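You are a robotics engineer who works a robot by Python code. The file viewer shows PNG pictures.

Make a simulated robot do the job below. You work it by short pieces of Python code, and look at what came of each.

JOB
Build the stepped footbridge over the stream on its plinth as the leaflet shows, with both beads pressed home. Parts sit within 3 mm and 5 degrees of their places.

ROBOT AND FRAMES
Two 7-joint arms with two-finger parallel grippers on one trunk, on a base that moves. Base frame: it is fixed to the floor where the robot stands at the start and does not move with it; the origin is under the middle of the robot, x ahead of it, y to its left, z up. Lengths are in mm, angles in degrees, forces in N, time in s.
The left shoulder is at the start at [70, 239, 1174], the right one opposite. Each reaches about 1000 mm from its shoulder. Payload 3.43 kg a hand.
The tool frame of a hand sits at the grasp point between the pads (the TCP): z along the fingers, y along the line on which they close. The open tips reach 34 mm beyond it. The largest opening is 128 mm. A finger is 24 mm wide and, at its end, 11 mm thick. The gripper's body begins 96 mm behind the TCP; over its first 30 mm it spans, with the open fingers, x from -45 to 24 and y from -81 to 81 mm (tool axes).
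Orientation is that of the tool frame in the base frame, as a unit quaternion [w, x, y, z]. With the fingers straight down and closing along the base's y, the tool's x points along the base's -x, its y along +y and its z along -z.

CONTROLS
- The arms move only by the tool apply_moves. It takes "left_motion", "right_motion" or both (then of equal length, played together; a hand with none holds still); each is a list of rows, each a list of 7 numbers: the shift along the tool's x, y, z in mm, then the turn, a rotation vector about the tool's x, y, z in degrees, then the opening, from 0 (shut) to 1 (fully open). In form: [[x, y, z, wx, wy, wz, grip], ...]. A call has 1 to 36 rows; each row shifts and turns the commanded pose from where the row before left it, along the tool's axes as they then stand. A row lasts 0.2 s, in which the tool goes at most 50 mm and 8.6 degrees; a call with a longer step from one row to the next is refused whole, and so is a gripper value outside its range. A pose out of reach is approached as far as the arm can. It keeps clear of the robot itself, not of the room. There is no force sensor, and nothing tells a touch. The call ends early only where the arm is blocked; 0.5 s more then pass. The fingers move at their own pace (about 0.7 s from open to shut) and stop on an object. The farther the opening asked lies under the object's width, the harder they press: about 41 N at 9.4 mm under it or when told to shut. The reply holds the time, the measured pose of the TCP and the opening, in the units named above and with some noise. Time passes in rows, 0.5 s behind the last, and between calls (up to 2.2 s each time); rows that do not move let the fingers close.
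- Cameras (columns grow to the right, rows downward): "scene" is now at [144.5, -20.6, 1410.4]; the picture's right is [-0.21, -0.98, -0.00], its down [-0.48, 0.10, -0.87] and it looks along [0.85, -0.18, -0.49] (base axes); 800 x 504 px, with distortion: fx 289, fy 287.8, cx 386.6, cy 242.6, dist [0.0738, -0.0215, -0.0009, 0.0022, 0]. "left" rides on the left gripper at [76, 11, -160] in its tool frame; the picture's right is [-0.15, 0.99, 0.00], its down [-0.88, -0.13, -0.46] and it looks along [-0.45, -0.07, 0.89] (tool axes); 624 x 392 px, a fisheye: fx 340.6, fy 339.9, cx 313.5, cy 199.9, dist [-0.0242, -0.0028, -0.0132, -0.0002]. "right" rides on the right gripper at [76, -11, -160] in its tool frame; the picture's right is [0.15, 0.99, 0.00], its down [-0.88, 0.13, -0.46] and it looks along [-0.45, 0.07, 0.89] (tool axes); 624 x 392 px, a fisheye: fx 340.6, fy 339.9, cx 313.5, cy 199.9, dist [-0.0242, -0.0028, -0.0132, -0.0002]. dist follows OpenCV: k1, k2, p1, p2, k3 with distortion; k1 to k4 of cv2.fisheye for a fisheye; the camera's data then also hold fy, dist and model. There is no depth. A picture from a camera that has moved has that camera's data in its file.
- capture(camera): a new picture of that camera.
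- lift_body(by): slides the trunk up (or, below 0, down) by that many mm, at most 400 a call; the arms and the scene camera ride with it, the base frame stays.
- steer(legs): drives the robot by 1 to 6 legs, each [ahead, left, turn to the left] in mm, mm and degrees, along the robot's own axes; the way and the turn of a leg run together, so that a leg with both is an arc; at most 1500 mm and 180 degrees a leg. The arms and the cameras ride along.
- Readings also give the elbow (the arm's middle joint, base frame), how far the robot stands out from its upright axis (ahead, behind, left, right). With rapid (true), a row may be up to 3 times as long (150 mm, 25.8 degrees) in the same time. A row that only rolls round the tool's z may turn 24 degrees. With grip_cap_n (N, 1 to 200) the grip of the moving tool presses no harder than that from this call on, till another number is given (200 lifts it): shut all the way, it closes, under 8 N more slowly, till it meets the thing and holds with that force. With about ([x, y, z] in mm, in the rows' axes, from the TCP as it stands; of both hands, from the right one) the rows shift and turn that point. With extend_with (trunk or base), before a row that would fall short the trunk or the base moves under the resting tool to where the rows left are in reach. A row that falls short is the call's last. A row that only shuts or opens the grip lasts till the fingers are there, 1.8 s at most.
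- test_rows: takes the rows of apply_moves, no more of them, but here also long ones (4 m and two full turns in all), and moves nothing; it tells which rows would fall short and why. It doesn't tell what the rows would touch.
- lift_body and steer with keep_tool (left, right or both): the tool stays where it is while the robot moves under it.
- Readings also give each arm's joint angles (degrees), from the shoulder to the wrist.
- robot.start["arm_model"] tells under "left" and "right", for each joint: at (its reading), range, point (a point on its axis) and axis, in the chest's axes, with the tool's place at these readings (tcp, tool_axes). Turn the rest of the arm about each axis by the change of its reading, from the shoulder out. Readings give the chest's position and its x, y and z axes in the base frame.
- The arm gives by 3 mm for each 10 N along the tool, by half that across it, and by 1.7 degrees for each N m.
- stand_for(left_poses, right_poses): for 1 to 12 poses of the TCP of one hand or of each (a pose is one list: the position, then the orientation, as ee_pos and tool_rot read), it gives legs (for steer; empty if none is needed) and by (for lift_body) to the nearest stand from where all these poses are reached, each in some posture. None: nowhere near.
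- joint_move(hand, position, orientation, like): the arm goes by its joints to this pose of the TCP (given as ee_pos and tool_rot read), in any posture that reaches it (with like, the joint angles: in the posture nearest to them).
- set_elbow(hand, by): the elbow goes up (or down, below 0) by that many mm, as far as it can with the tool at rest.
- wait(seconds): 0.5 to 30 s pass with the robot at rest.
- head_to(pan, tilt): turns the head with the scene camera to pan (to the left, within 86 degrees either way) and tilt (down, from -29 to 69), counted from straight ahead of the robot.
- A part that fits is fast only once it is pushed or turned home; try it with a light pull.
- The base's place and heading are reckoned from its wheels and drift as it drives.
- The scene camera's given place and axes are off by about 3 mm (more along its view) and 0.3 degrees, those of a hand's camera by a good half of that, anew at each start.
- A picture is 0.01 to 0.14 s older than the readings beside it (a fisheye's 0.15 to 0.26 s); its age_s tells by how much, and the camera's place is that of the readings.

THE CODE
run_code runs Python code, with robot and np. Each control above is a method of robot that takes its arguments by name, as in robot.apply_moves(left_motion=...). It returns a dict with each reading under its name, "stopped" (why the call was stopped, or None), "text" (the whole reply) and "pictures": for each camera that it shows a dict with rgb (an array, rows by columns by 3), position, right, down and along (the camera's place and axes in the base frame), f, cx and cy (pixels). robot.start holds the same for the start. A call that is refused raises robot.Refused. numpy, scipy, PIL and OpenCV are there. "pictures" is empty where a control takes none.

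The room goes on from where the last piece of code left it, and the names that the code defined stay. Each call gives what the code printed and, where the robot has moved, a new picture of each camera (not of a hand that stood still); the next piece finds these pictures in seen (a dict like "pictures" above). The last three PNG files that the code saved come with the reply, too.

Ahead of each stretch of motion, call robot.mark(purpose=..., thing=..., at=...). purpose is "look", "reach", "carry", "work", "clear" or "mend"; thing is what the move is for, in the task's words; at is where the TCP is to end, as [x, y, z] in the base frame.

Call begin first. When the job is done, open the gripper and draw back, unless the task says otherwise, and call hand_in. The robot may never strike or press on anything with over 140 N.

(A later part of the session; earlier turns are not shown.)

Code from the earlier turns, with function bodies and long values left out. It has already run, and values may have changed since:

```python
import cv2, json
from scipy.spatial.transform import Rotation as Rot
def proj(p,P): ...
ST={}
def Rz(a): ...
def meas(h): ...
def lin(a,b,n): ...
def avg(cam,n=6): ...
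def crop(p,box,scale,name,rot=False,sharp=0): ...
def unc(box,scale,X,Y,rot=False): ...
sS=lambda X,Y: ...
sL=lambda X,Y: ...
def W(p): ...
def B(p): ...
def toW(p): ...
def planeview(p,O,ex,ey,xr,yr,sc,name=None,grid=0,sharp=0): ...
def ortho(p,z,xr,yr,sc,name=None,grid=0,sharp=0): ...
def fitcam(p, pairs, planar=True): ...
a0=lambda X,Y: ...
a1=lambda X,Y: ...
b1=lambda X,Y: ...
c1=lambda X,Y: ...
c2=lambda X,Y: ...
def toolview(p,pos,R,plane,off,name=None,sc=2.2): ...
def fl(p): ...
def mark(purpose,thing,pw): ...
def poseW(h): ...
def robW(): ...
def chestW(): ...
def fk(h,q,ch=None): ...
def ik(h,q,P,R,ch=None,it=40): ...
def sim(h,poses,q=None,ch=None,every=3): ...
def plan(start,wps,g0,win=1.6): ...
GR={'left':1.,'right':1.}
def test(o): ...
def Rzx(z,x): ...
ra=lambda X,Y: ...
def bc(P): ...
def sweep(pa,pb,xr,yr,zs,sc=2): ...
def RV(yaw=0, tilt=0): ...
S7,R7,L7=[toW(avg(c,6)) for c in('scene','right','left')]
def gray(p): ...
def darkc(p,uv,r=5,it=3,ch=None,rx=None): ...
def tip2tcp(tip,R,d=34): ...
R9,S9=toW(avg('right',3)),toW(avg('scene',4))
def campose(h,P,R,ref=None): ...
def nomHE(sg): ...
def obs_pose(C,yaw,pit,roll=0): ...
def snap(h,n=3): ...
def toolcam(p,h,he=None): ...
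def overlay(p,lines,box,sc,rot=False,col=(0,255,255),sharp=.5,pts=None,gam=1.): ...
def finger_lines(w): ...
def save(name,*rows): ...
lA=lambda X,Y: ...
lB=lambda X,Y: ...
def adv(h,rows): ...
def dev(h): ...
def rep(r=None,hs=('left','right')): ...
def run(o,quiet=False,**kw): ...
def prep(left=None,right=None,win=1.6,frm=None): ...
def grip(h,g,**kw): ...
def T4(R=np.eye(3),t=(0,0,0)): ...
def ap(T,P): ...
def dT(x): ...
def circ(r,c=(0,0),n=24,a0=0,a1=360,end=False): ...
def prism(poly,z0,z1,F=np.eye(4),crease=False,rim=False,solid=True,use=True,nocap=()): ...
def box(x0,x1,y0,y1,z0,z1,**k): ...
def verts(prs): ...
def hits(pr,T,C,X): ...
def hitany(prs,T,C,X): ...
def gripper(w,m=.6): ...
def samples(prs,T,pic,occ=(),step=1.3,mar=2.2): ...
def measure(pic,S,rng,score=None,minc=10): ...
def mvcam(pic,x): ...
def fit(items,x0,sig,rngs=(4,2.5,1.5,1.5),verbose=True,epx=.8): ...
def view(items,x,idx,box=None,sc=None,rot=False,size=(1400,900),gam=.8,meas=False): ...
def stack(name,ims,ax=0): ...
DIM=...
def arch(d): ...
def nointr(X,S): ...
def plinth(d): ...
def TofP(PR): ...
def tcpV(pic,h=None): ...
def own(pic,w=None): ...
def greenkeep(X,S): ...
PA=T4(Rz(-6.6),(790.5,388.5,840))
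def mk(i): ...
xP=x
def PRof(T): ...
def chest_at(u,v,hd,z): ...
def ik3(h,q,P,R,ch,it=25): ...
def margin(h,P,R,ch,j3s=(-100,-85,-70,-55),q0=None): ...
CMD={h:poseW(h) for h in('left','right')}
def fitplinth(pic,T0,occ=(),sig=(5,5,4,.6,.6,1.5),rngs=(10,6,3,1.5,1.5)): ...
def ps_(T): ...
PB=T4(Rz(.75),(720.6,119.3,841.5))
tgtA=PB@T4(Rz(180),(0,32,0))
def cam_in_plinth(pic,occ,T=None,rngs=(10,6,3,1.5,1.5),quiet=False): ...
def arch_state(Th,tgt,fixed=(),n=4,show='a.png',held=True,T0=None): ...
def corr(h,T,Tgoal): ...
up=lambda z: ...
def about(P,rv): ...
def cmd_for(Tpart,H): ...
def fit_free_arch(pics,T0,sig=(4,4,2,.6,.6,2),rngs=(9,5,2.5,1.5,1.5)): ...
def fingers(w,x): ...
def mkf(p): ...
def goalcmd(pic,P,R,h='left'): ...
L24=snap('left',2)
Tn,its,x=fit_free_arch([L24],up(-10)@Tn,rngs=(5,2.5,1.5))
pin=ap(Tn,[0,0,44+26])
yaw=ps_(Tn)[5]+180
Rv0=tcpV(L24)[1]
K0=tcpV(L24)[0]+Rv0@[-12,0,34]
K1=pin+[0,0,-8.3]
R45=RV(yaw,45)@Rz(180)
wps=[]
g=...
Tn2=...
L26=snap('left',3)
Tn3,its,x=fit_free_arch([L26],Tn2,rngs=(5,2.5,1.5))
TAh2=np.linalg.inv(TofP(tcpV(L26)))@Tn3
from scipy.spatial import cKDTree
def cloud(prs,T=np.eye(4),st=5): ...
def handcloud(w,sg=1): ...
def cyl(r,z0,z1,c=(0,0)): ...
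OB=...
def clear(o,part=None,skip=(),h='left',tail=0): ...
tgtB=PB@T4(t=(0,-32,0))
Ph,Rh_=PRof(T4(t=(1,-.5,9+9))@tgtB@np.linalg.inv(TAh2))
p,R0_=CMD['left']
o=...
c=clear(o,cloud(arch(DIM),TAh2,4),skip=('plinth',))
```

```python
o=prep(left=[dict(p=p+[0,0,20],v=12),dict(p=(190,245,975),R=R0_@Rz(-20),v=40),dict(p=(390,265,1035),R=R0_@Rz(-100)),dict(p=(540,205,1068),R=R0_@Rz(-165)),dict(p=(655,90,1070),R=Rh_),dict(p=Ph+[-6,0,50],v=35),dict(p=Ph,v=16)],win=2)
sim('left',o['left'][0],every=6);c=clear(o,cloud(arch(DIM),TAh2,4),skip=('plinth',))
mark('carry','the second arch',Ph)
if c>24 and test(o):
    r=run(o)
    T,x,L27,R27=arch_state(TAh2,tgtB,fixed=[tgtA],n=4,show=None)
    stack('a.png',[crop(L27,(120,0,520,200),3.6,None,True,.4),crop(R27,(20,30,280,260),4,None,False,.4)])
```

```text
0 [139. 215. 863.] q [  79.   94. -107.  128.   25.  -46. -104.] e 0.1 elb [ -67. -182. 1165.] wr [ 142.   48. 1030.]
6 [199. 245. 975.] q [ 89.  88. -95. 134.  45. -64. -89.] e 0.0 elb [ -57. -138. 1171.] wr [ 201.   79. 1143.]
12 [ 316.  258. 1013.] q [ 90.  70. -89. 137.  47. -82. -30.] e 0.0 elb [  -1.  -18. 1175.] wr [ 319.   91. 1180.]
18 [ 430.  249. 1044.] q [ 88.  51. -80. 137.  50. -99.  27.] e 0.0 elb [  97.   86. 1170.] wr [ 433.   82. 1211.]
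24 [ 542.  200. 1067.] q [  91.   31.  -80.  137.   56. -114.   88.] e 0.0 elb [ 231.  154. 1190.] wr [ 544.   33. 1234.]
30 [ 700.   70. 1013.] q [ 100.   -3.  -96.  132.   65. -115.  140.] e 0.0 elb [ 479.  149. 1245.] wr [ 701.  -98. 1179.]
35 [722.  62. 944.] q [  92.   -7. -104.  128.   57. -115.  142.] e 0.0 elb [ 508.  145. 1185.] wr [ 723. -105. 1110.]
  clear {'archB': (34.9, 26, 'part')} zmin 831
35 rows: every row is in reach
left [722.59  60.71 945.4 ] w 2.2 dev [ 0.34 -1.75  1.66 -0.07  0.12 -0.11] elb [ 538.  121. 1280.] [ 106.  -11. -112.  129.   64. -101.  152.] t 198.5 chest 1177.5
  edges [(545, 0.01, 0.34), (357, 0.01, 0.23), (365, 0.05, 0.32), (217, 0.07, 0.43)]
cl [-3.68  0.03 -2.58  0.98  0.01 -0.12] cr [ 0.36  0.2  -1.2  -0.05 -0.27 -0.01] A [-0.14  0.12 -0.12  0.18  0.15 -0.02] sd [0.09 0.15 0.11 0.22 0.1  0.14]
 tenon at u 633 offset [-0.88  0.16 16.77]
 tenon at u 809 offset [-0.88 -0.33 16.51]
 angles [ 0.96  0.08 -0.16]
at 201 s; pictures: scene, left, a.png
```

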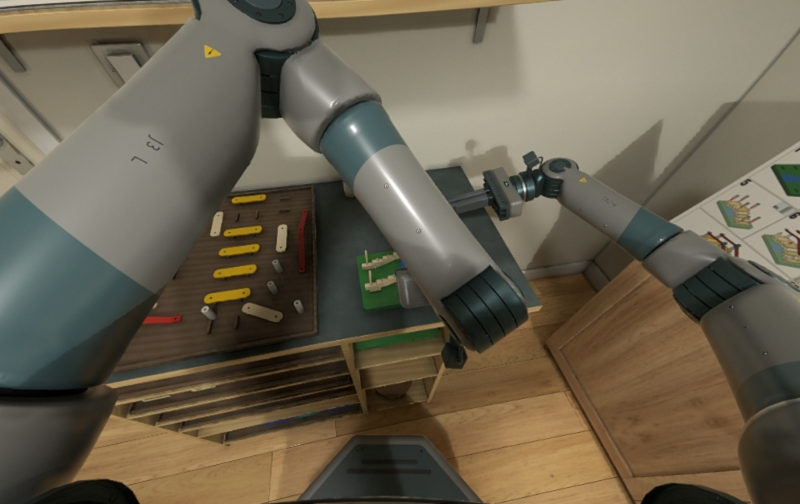

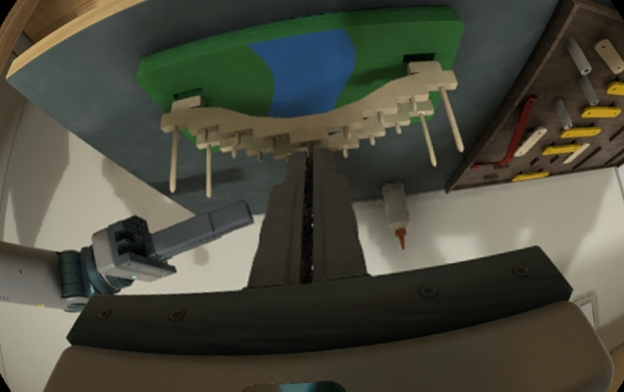

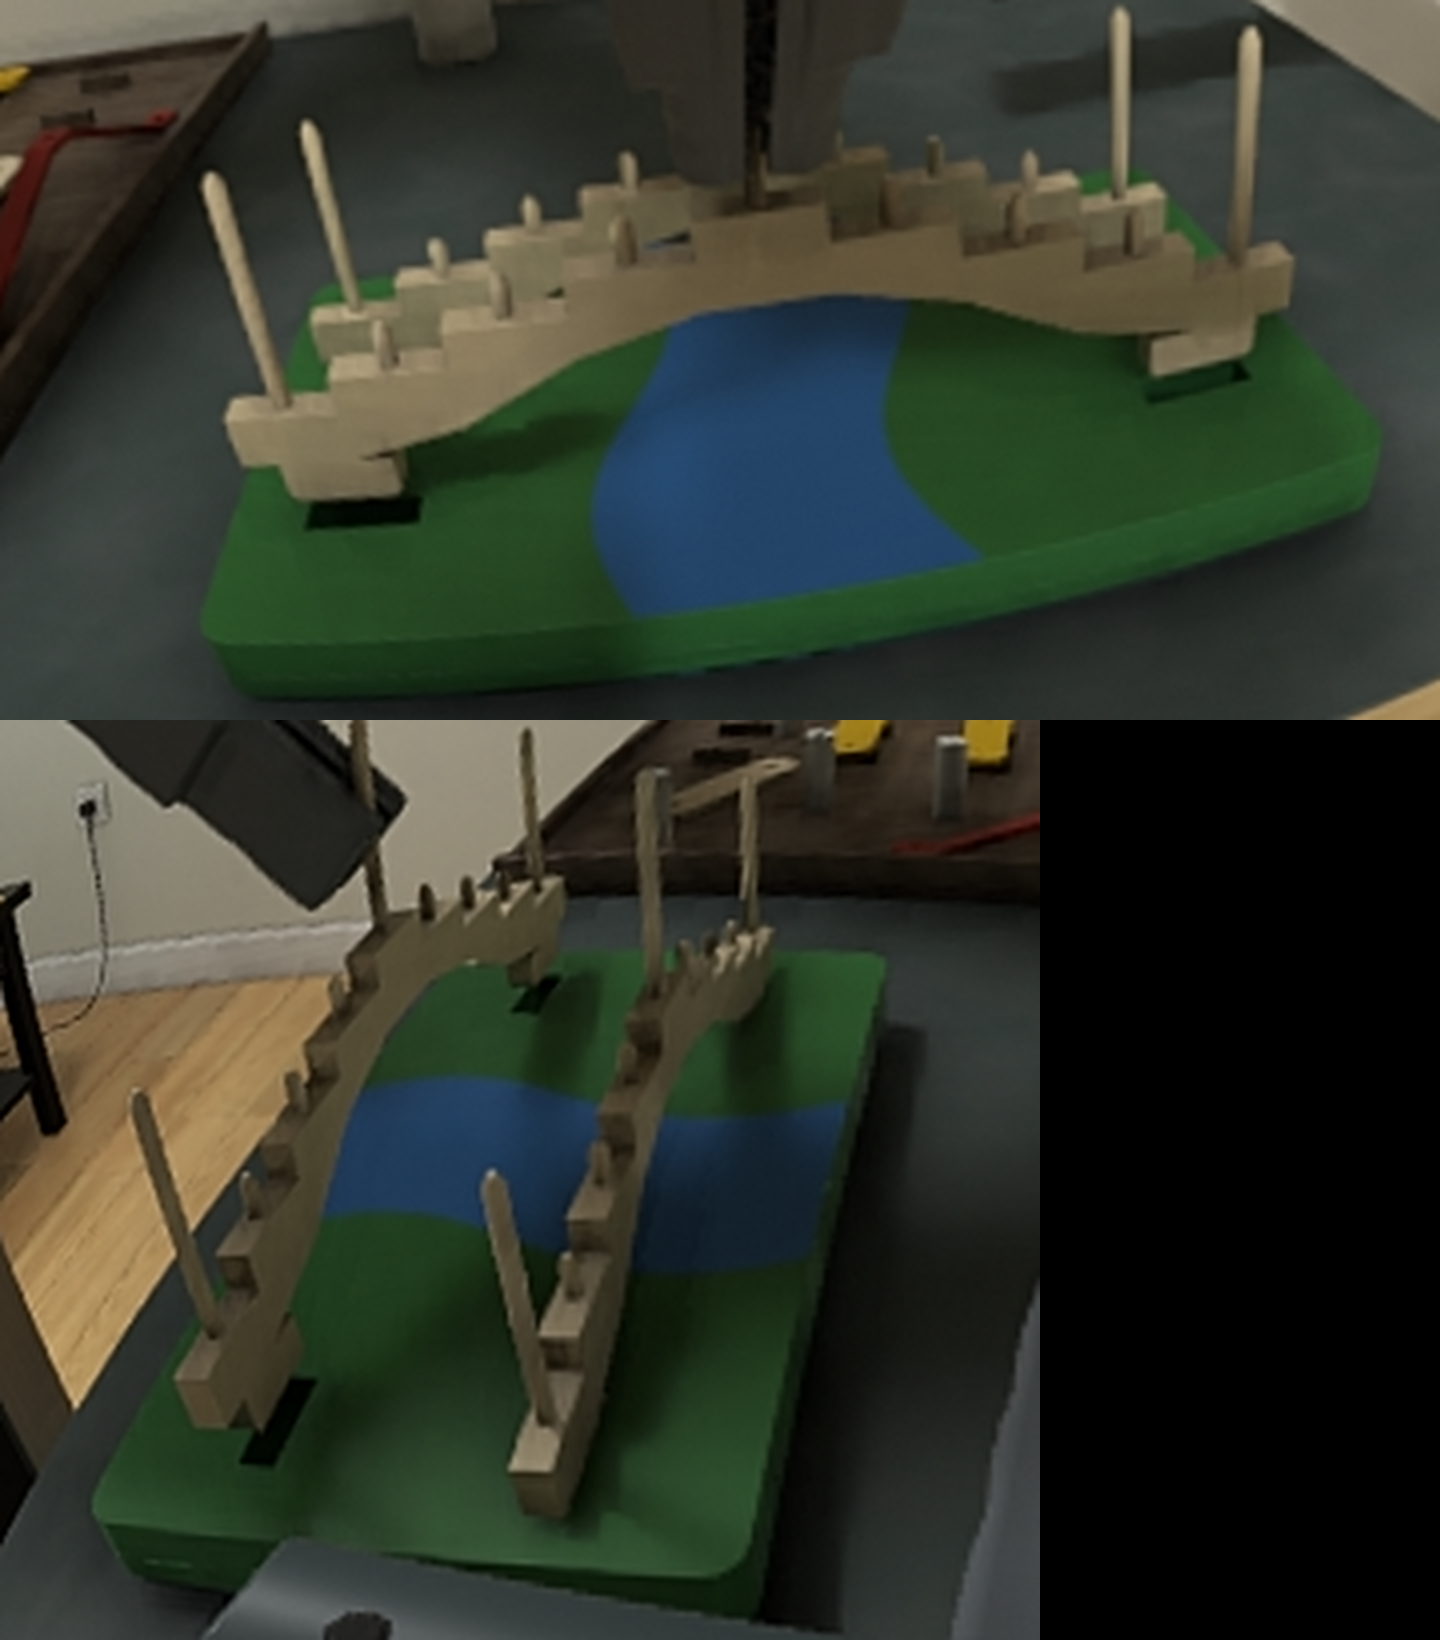

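```python
cB=ap(tgtB,[0,0,-9.])
P_,R_=corr('left',T,up(11)@about(cB,[.35,0,0])@tgtB)
H1=np.linalg.inv(TofP(CMD['left']))@T
r=run(prep(left=[dict(p=P_,R=R_,v=4)],win=1))
T,x,L28,R28=arch_state(TAh2,tgtB,fixed=[tgtA],n=4)
H2=np.linalg.inv(TofP(CMD['left']))@T
```

```text
left [725.63  63.   938.9 ] w 2.2 dev [ 2.6  -0.57  0.54  0.13  0.32  0.04] elb [ 541.  122. 1278.] [ 106.  -12. -113.  128.   64. -100.  152.] t 204.4 chest 1178.3
  edges [(490, 0.03, 0.35), (302, -0.03, 0.24), (426, 0.02, 0.31), (246, 0.1, 0.38)]
cl [-2.96  0.47 -2.79  0.94  0.14 -0.11] cr [ 0.33  0.17 -1.08 -0.02 -0.27 -0.01] A [-0.18 -0.11  0.03 -0.24  0.11 -0.06] sd [0.07 0.15 0.1  0.21 0.08 0.12]
 tenon at u 633 offset [ 0.   -0.19 11.5 ]
 tenon at u 809 offset [-0.    0.65 10.74]
 angles [-0.12  0.25  0.27]
at 207 s; pictures: scene, left, a.png
```

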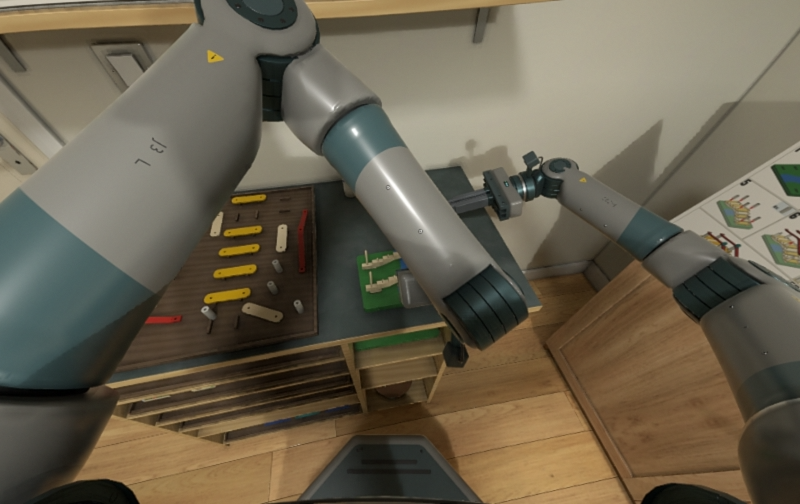

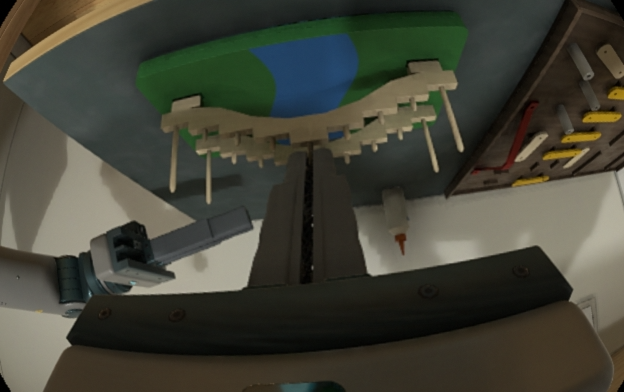

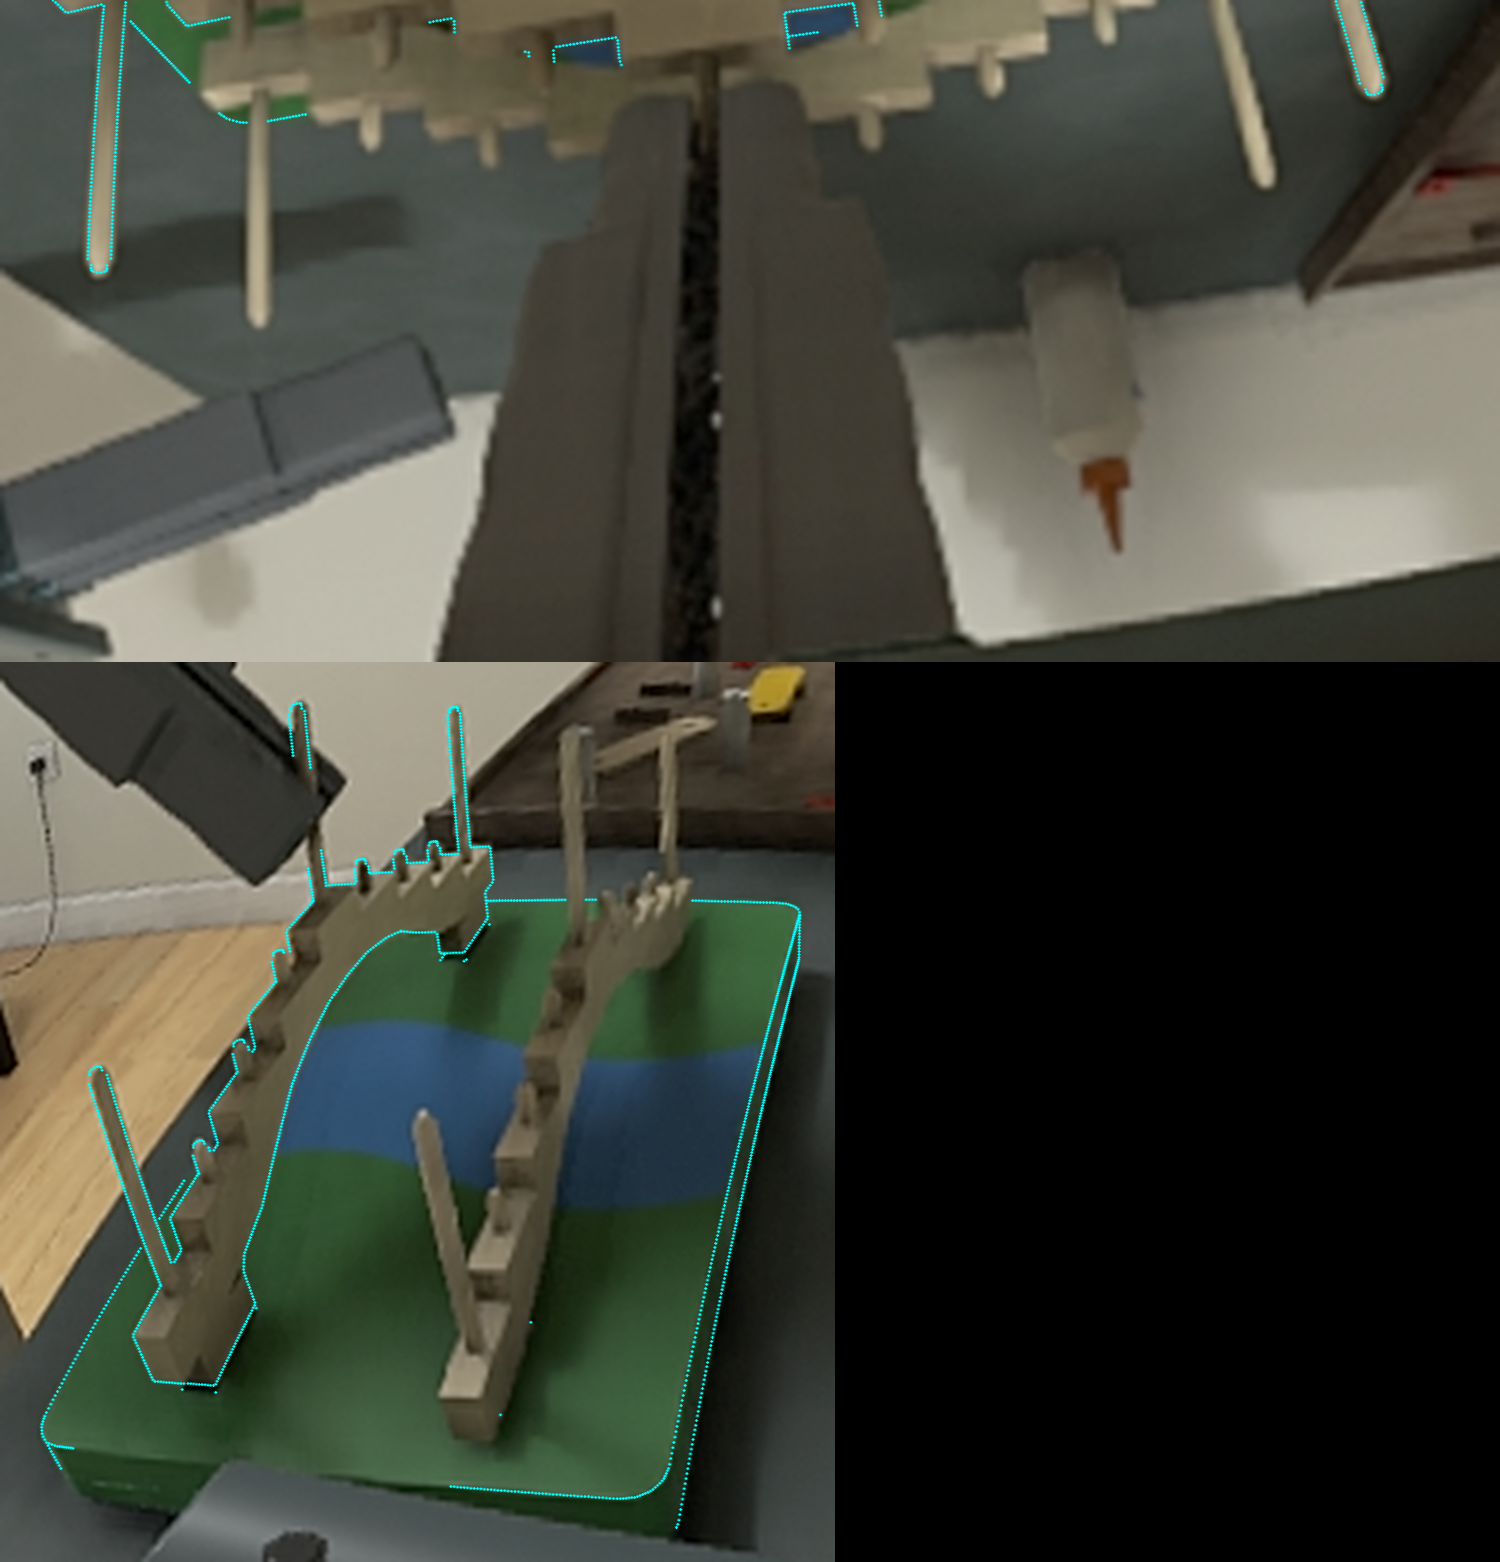

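```python
def meanT(Ts):
    return T4(Rot.from_matrix([T[:3,:3] for T in Ts]).mean().as_matrix(),np.mean([T[:3,3] for T in Ts],0))
HB=meanT([H1,H2])
a=cmd_for(up(9.8)@tgtB,HB);b=cmd_for(up(6.)@tgtB,HB)
mark('work','the second arch',cmd_for(tgtB,HB)[0])
r=run(prep(left=[dict(p=a[0],R=a[1],t=1),dict(p=b[0],R=b[1],v=1.5)],win=.5))
T,x,L29,R29=arch_state(TAh2,tgtB,fixed=[tgtA],n=3,show=None)
hs=[(ap(T,[sx*88,0,0])-ap(tgtB,[sx*88,0,0]))[2] for sx in(-1,1)]
if max(hs)<7.6:
    b=cmd_for(up(-1.5)@tgtB,HB)
    r=run(prep(left=[dict(p=b[0],R=b[1],v=2.5)],win=.8))
    T,x,L30,R30=arch_state(TAh2,tgtB,fixed=[tgtA],n=3,show=None)
    stack('a.png',[crop(L30,(120,0,520,200),3.6,None,True,.4),crop(R30,(20,30,280,260),4,None,False,.4)])
```

```text
left [724.79  62.5  938.6 ] w 2.2 dev [ 2.01 -1.15  5.24  0.28 -0.03 -0.37] elb [ 539.  125. 1274.] [ 105.  -11. -113.  129.   63. -100.  152.] t 208.5 chest 1177.5
  edges [(532, 0.07, 0.46), (298, 0.03, 0.24), (381, -0.01, 0.23), (239, 0.07, 0.56)]
cl [-3.36 -0.93 -2.17  1.85  0.24 -0.09] cr [ 0.5   0.27 -0.96 -0.02 -0.23 -0.02] A [-0.52  0.15  0.01  0.06  0.32  0.28] sd [0.07 0.16 0.1  0.22 0.08 0.11]
 tenon at u 633 offset [0.47 1.78 9.63]
 tenon at u 809 offset [0.47 1.59 9.34]
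 angles [ 1.56  0.09 -0.06]
at 210 s; pictures: scene
```

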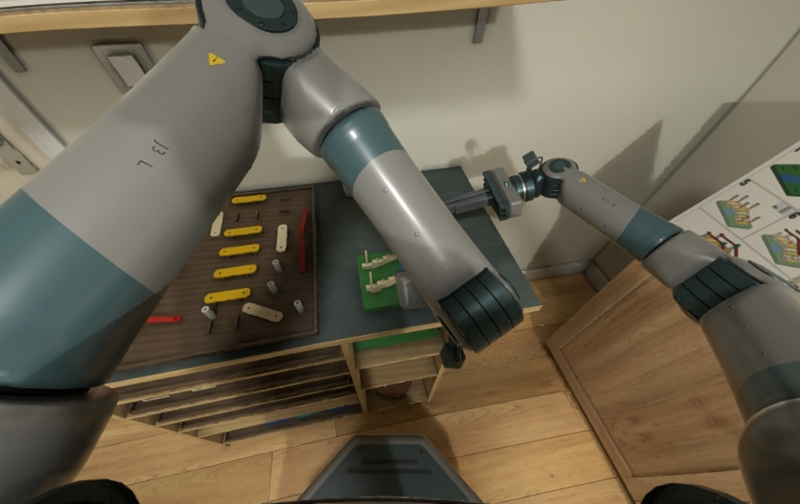

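```python
def arch_items(L,R,Th,fixed):
    def TA(x): return TofP(tcpV(mvcam(L,x['cl'])))@Th@dT(x['A'])
    fx=[(arch(DIM),T,0) for T in fixed];ar=arch(DIM);pl=plinth(DIM)
    def lg(x): return (gripper(L['w'],1.5),TofP(tcpV(mvcam(L,x['cl']))),0)
    cl=lambda x:mvcam(L,x['cl']);cr=lambda x:mvcam(R,x['cr'])
    return [lambda x:(cl(x),pl,PB,[own(cl(x)),(ar,TA(x),0)]+fx,dict(minc=6)),
         lambda x:(cr(x),pl,PB,[own(cr(x)),(ar,TA(x),0),lg(x)]+fx,dict(minc=6)),
         lambda x:(cl(x),ar,TA(x),[own(cl(x)),(pl,PB,0)]+[(a,T,150) for a,T,_ in fx],dict(score=(1,.3,.4),keep=nointr)),
         lambda x:(cr(x),ar,TA(x),[own(cr(x)),lg(x),(pl,PB,0)]+[(a,T,150) for a,T,_ in fx],dict(score=(1,.3,.4),keep=nointr))]
its=arch_items(L29,R29,TAh2,[tgtA])
stack('a.png',[view(its,x,[0,2],box=(130,0,480,200),size=(1500,900),rot=True,meas=True,gam=.6),crop(L29,(130,0,480,200),1500/350,None,True,.4)])
stack('b.png',[crop(R29,(60,170,130,235),10,None,False,.4),crop(R28,(60,170,130,235),10,None,False,.4)],1);
```

```text
at 210 s; pictures: a.png, b.png
```

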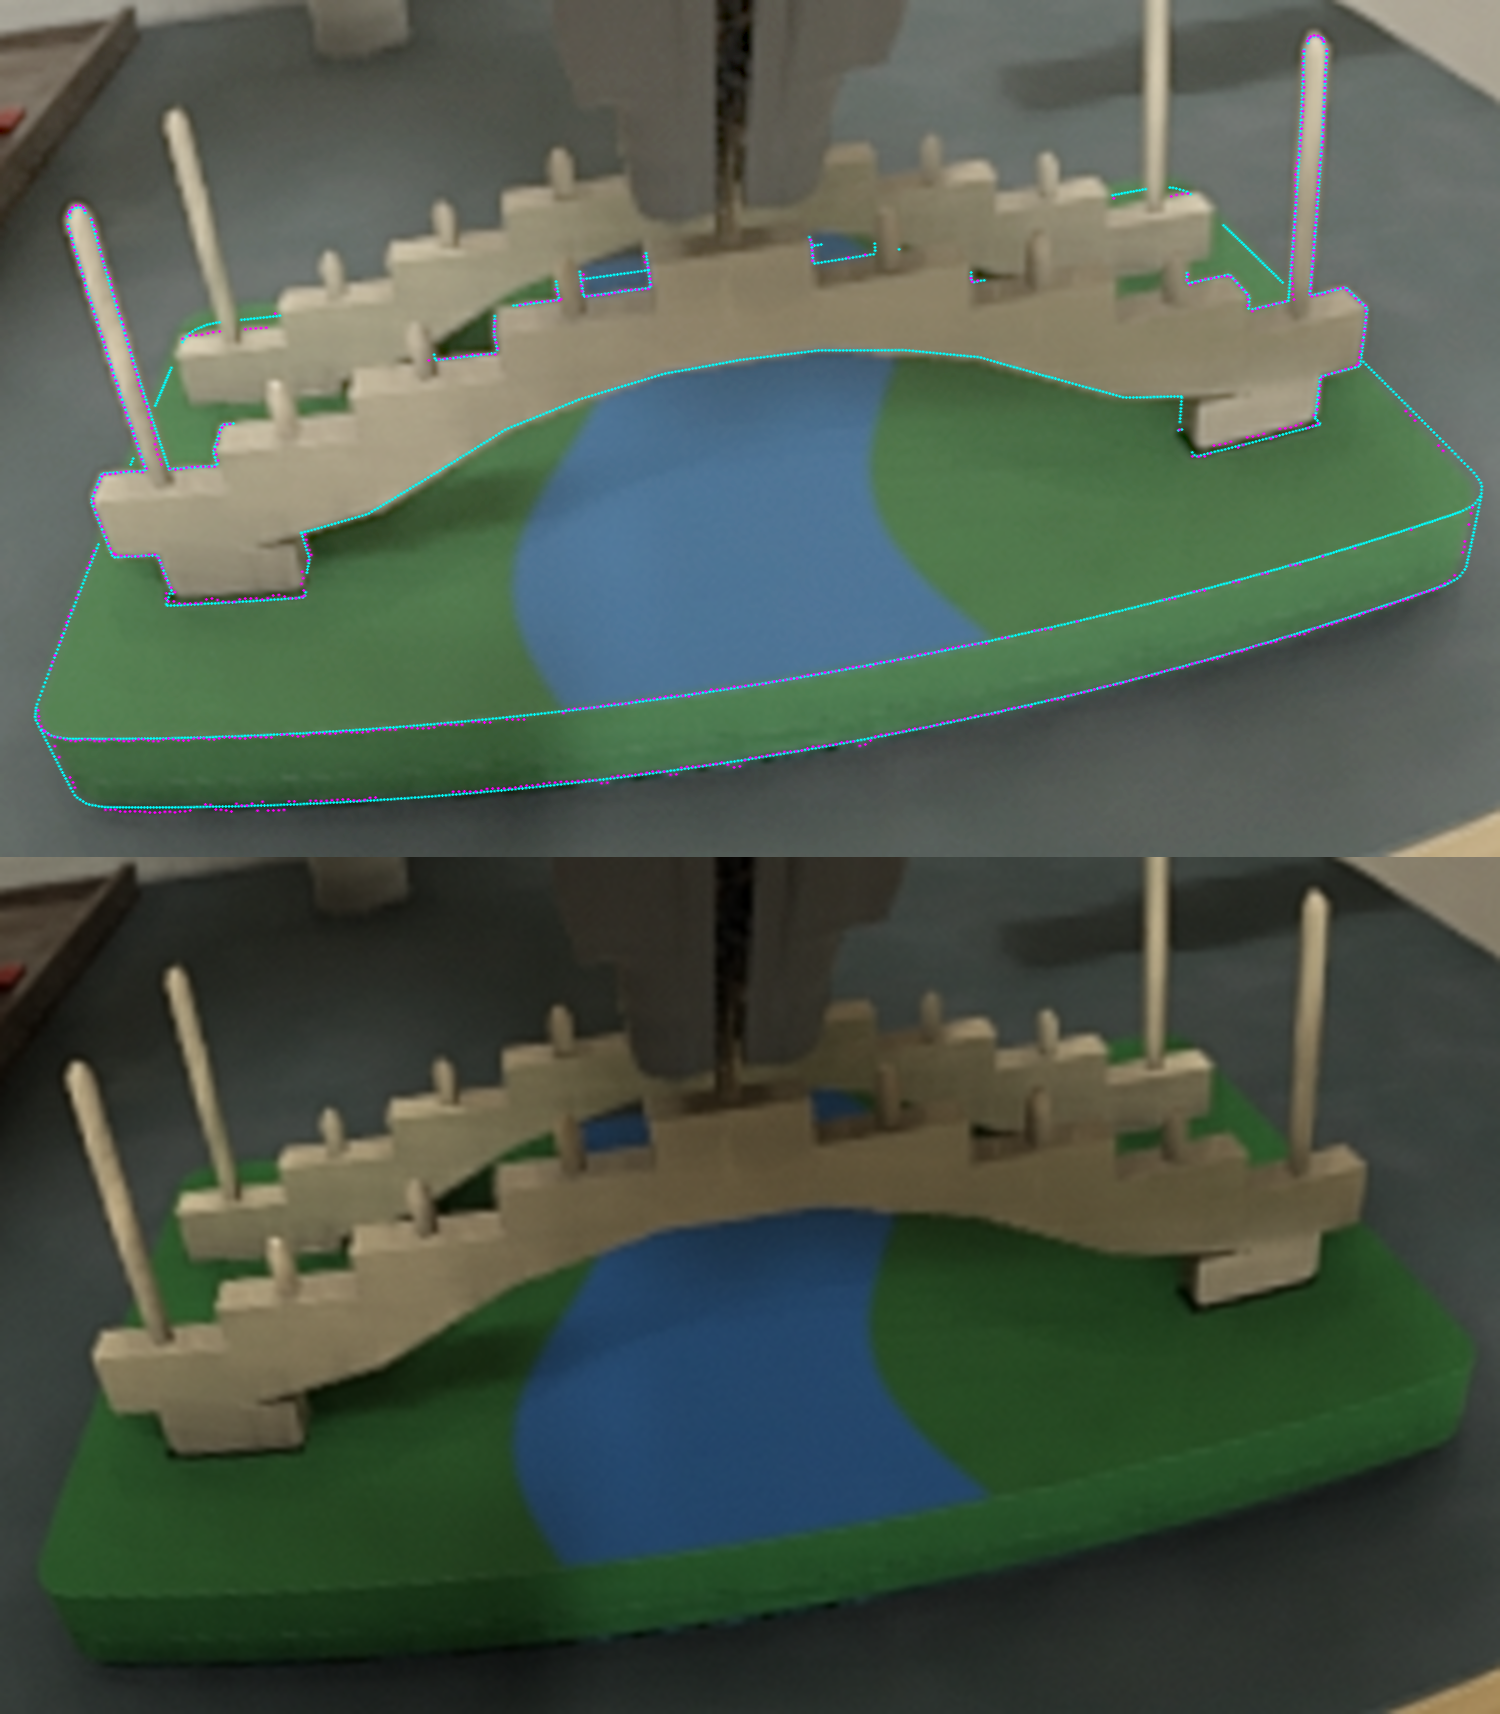

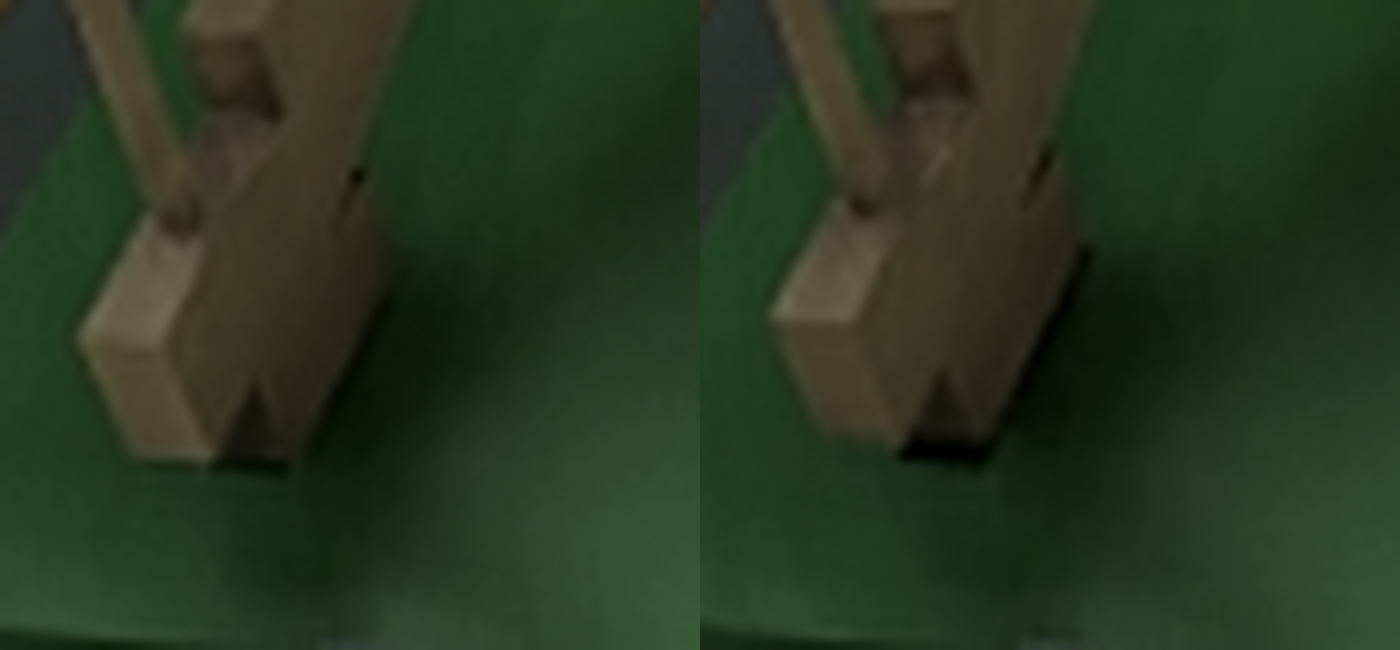

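```python
# stream banks in the plinth frame, from an earlier clear view
c7=mvcam(R7,xP['c0']);T7=PA@dT(xP['A']);c9=mvcam(R9,xP['c1']);T9=T4(Rz(.9),(721,119,840))@dT(xP['B'])
pts={-1:[],1:[]}
for cam,Tq,yr in((c7,T7,(-67,67)),(c9,T9,(-5,67))):
    for y in np.arange(*yr,1.):
        xs=np.arange(-55,55,.1);uv=proj(cam,ap(Tq,np.c_[xs,np.full(len(xs),y),0*xs])).astype(np.float32)
        c=cv2.remap(cam['rgbf'],uv[None,:,0],uv[None,:,1],cv2.INTER_LINEAR)[0];d=c[:,2]-c[:,1];g=np.convolve(np.gradient(d),np.hanning(21),'same')
        pts[-1].append((y,xs[15+np.argmax(g[15:-15])]));pts[1].append((y,xs[15+np.argmin(g[15:-15])]))
BK={}
for k,v in pts.items():
    v=np.array(v);BK[k]=np.polyfit(v[:,0]/70,v[:,1],7);print(k,np.std(np.polyval(BK[k],v[:,0]/70)-v[:,1]))
ys=np.linspace(-69,69,36)
STREAM=prism(np.vstack([np.c_[np.polyval(BK[-1],ys/70),ys],np.c_[np.polyval(BK[1],ys/70),ys][::-1]]),-1,0,rim=True)
PLM=plinth(DIM)+[STREAM];ARM=arch(DIM)
def plkeep(X,S): return ~((S['pi']==5)&(np.abs(X[:,1])>67))&(X[:,2]>-10)
def arch_fit(L,R,Th,tgt,fixed):
    def TA(x): return TofP(tcpV(mvcam(L,x['cl'])))@Th@dT(x['A'])
    TF=lambda x:fixed@dT(x['F'])
    def lg(x): return (gripper(L['w'],1.5),TofP(tcpV(mvcam(L,x['cl']))),0)
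    cl=lambda x:mvcam(L,x['cl']);cr=lambda x:mvcam(R,x['cr']);sc=dict(score=(1,.3,.4),keep=nointr)
    its=[lambda x:(cl(x),PLM,PB,[own(cl(x)),(ARM,TA(x),0),(ARM,TF(x),0)],dict(minc=6,keep=plkeep)),
         lambda x:(cr(x),PLM,PB,[own(cr(x)),(ARM,TA(x),0),lg(x),(ARM,TF(x),0)],dict(minc=6,keep=plkeep)),
         lambda x:(cl(x),ARM,TF(x),[own(cl(x)),(PLM,PB,0),(ARM,TA(x),150)],sc),
         lambda x:(cr(x),ARM,TF(x),[own(cr(x)),lg(x),(PLM,PB,0),(ARM,TA(x),150)],sc),
         lambda x:(cl(x),ARM,TA(x),[own(cl(x)),(PLM,PB,0),(ARM,TF(x),150)],sc),
         lambda x:(cr(x),ARM,TA(x),[own(cr(x)),lg(x),(PLM,PB,0),(ARM,TF(x),150)],sc)]
    x0=dict(cl=np.array([-2.5,0,-2.5,0,0,0.]),cr=np.array([.3,.2,-1,0,-.2,0]),A=np.zeros(6),F=np.zeros(6));cs=[2,2,2,.25,.25,.25]
    x=fit(its[:4],x0,dict(cl=cs,cr=cs),rngs=(5,3),verbose=False)
    x=fit(its,x,dict(cl=cs,cr=cs,A=[1,1,1,1.5,.7,1.5],F=[.3,.3,.2,.3,.1,.15]),rngs=(3,2,1.5))
    T=TA(x);E=np.linalg.inv(PB)@T@np.linalg.inv(tgt)@PB;print('cl',x['cl'],'cr',x['cr'],'A',x['A'],'F',x['F'])
    print('  tenons',[(ap(T,[sx*88,0,-9.])-ap(tgt,[sx*88,0,-9.]))@PB[:3,:3] for sx in(-1,1)],' angles',Rot.from_matrix(E[:3,:3]).as_rotvec(degrees=True))
    return T,x,its
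T28,x,its=arch_fit(L28,R28,TAh2,tgtB,tgtA)
T,x,its=arch_fit(L29,R29,TAh2,tgtB,tgtA)
stack('a.png',[view(its,x,[0,2,4],box=(130,0,480,200),size=(1500,900),rot=True,gam=.6),view(its,x,[1,3,5],size=(1500,800),gam=.6)]);
```

```text
-1 0.12150227771523935
1 0.12664995538452806
  edges [(380, 0.02, 0.33), (319, -0.06, 0.26), (421, -0.03, 0.23), (321, 0.2, 0.41), (435, 0.02, 0.3), (230, 0.13, 0.33)]
cl [-2.82  1.47 -2.64  0.4   0.06 -0.21] cr [ 0.21 -0.18 -1.25  0.09 -0.29 -0.07] A [-0.15 -0.09  0.03 -0.15  0.14  0.  ] F [ 0.17 -0.12 -0.02  0.01 -0.02 -0.03]
  tenons [array([ 0.35, -0.03, 11.31]), array([ 0.35,  0.68, 10.66])]  angles [-0.56  0.21  0.23]
  edges [(418, 0.02, 0.42), (310, -0.05, 0.25), (416, -0.06, 0.24), (316, 0.19, 0.47), (408, -0.02, 0.24), (232, 0.1, 0.4)]
cl [-3.38  1.2  -1.51  0.24  0.09 -0.2 ] cr [ 0.54 -0.11 -0.8   0.13 -0.33 -0.09] A [-0.49  0.15 -0.01  0.01  0.36  0.35] F [ 0.22 -0.05 -0.08 -0.01 -0.05 -0.06]
  tenons [array([0.79, 1.13, 9.23]), array([0.79, 0.85, 9.24])]  angles [-0.09 -0.   -0.09]
at 210 s; pictures: a.png
```

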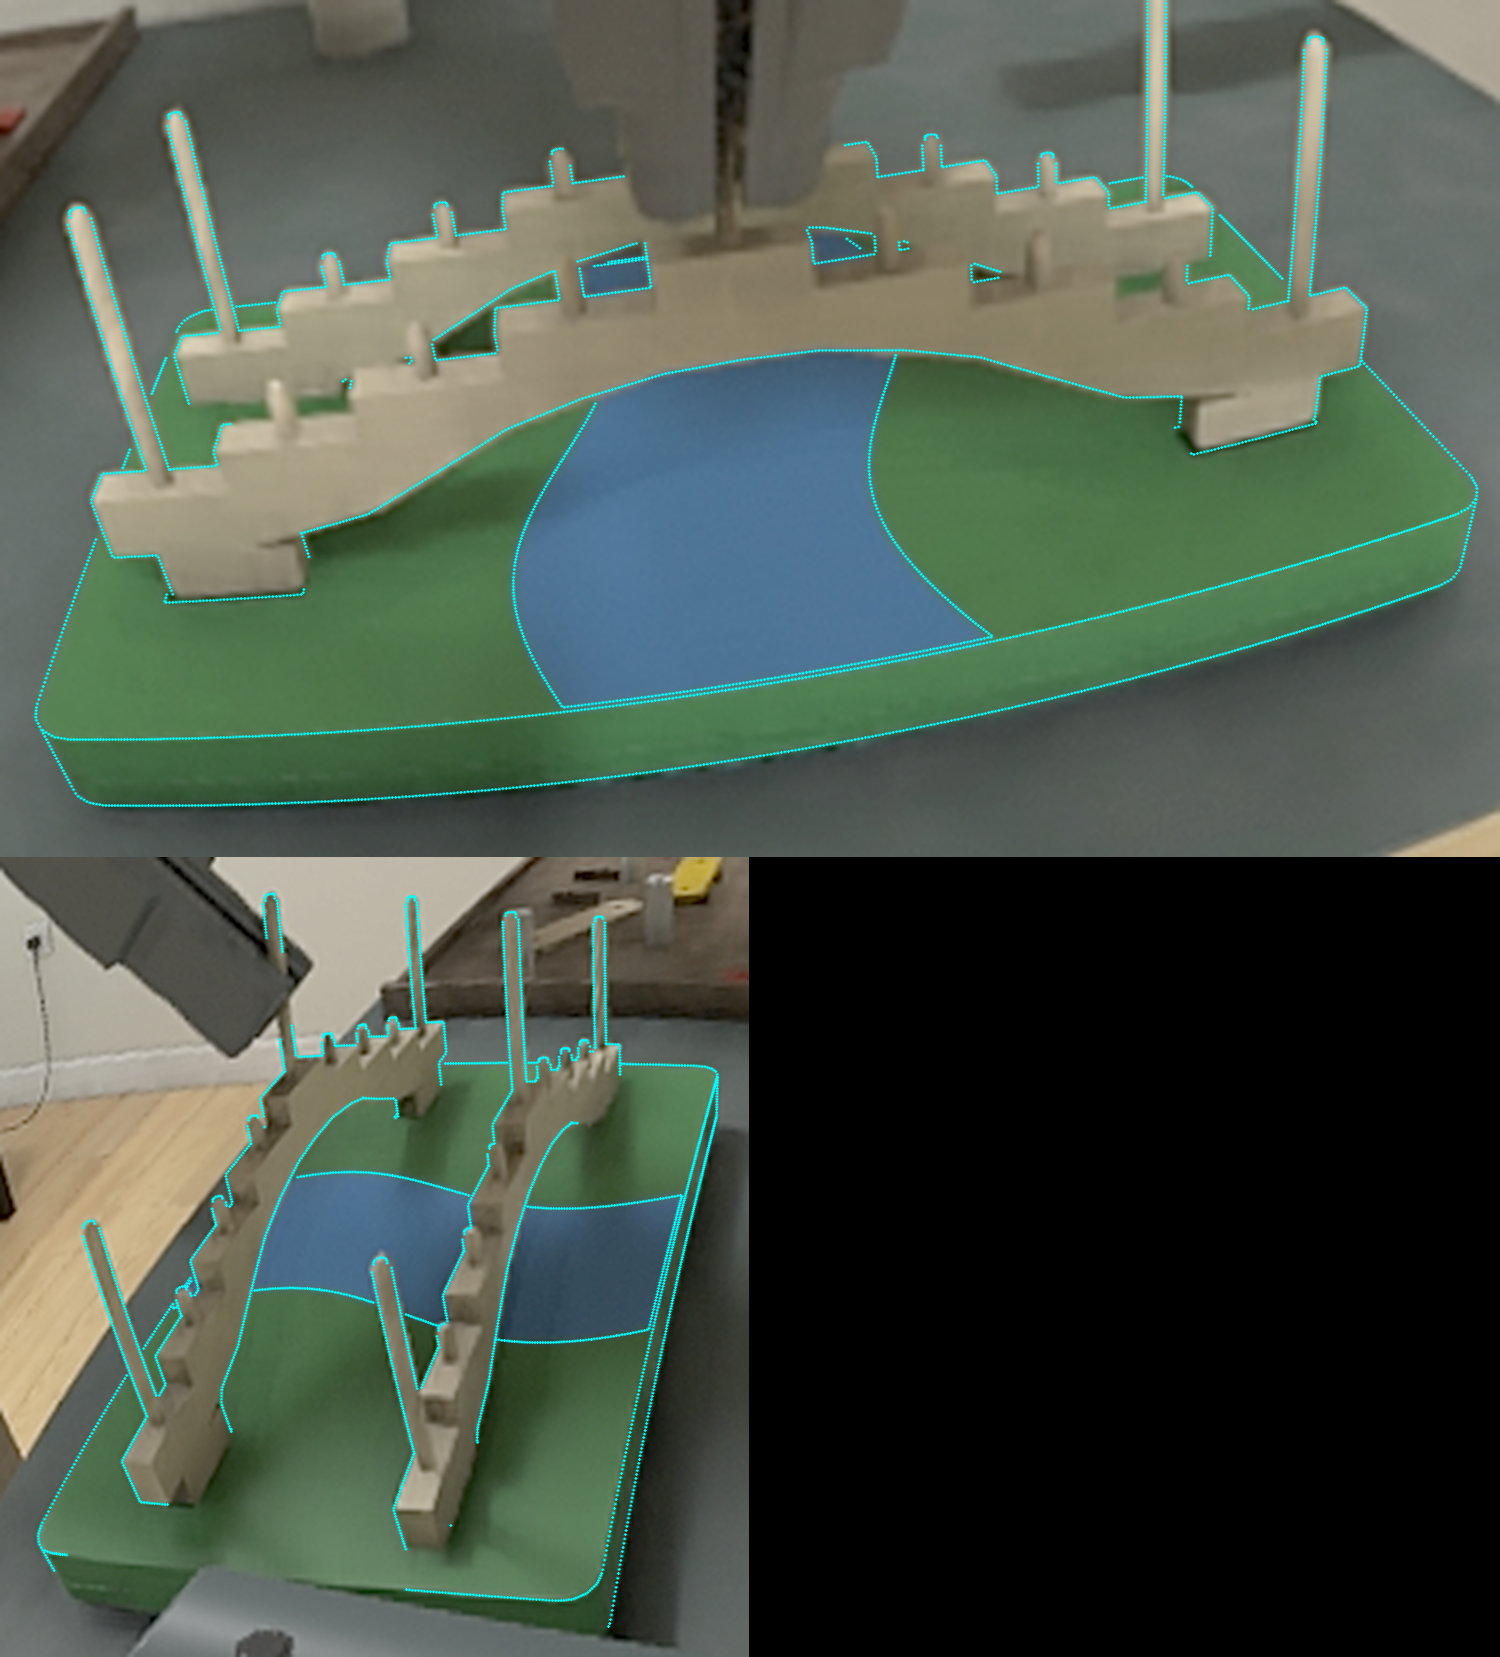

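```python
def wp(Tp,H,**k):
    P,R=cmd_for(Tp,H);return dict(p=P,R=R,**k)
tt=lambda *a:T4(t=a)
mark('mend','the second arch',cmd_for(tgtB,HB)[0])
o=prep(left=[wp(tt(-.5,-.1,9.2)@tgtB,HB,t=1.5),wp(tt(-.5,-.4,8.3)@tgtB,HB,t=1.5),wp(tt(-.5,-1.3,8.0)@tgtB,HB,t=3),wp(tt(-.5,-.5,7.4)@tgtB,HB,t=2.5),wp(tt(-.5,-.5,6.3)@tgtB,HB,t=1.5)],win=.3)
r=run(o)
L31,R31=snap('left',3),snap('right',3)
T,x,its=arch_fit(L31,R31,TAh2,tgtB,tgtA)
hs=[(ap(T,[sx*88,0,0])-ap(tgtB,[sx*88,0,0]))[2] for sx in(-1,1)]
if max(hs)<7.8:
    mark('work','the second arch',cmd_for(tgtB,HB)[0])
    r=run(prep(left=[wp(tt(-.5,-.5,-1.5)@tgtB,HB,v=2.5)],win=.8))
    L31,R31=snap('left',3),snap('right',3)
    T,x,its=arch_fit(L31,R31,TAh2,tgtB,tgtA)
stack('a.png',[crop(L31,(120,0,520,200),3.6,None,True,.4),crop(R31,(20,30,280,260),4,None,False,.4)]);
```

```text
left [723.61  61.44 937.6 ] w 2.2 dev [ 1.33 -1.7   3.94  0.53  0.03 -0.26] elb [ 539.  125. 1274.] [ 105.  -11. -113.  129.   63. -100.  153.] t 213.2 chest 1177.5
  edges [(359, 0.07, 0.41), (315, -0.07, 0.27), (427, -0.03, 0.34), (313, 0.19, 0.46), (407, -0.0, 0.22), (220, 0.09, 0.36)]
cl [-3.47  1.1  -2.03  0.38  0.1  -0.17] cr [ 0.38 -0.13 -1.07  0.09 -0.31 -0.1 ] A [-0.4   0.1   0.03 -0.02  0.27  0.14] F [ 0.21 -0.07 -0.07  0.02 -0.01 -0.03]
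  tenons [array([-0.39,  0.95,  9.11]), array([-0.39,  0.53,  9.26])]  angles [ 0.05 -0.05 -0.14]
at 215 s; pictures: scene, a.png
```

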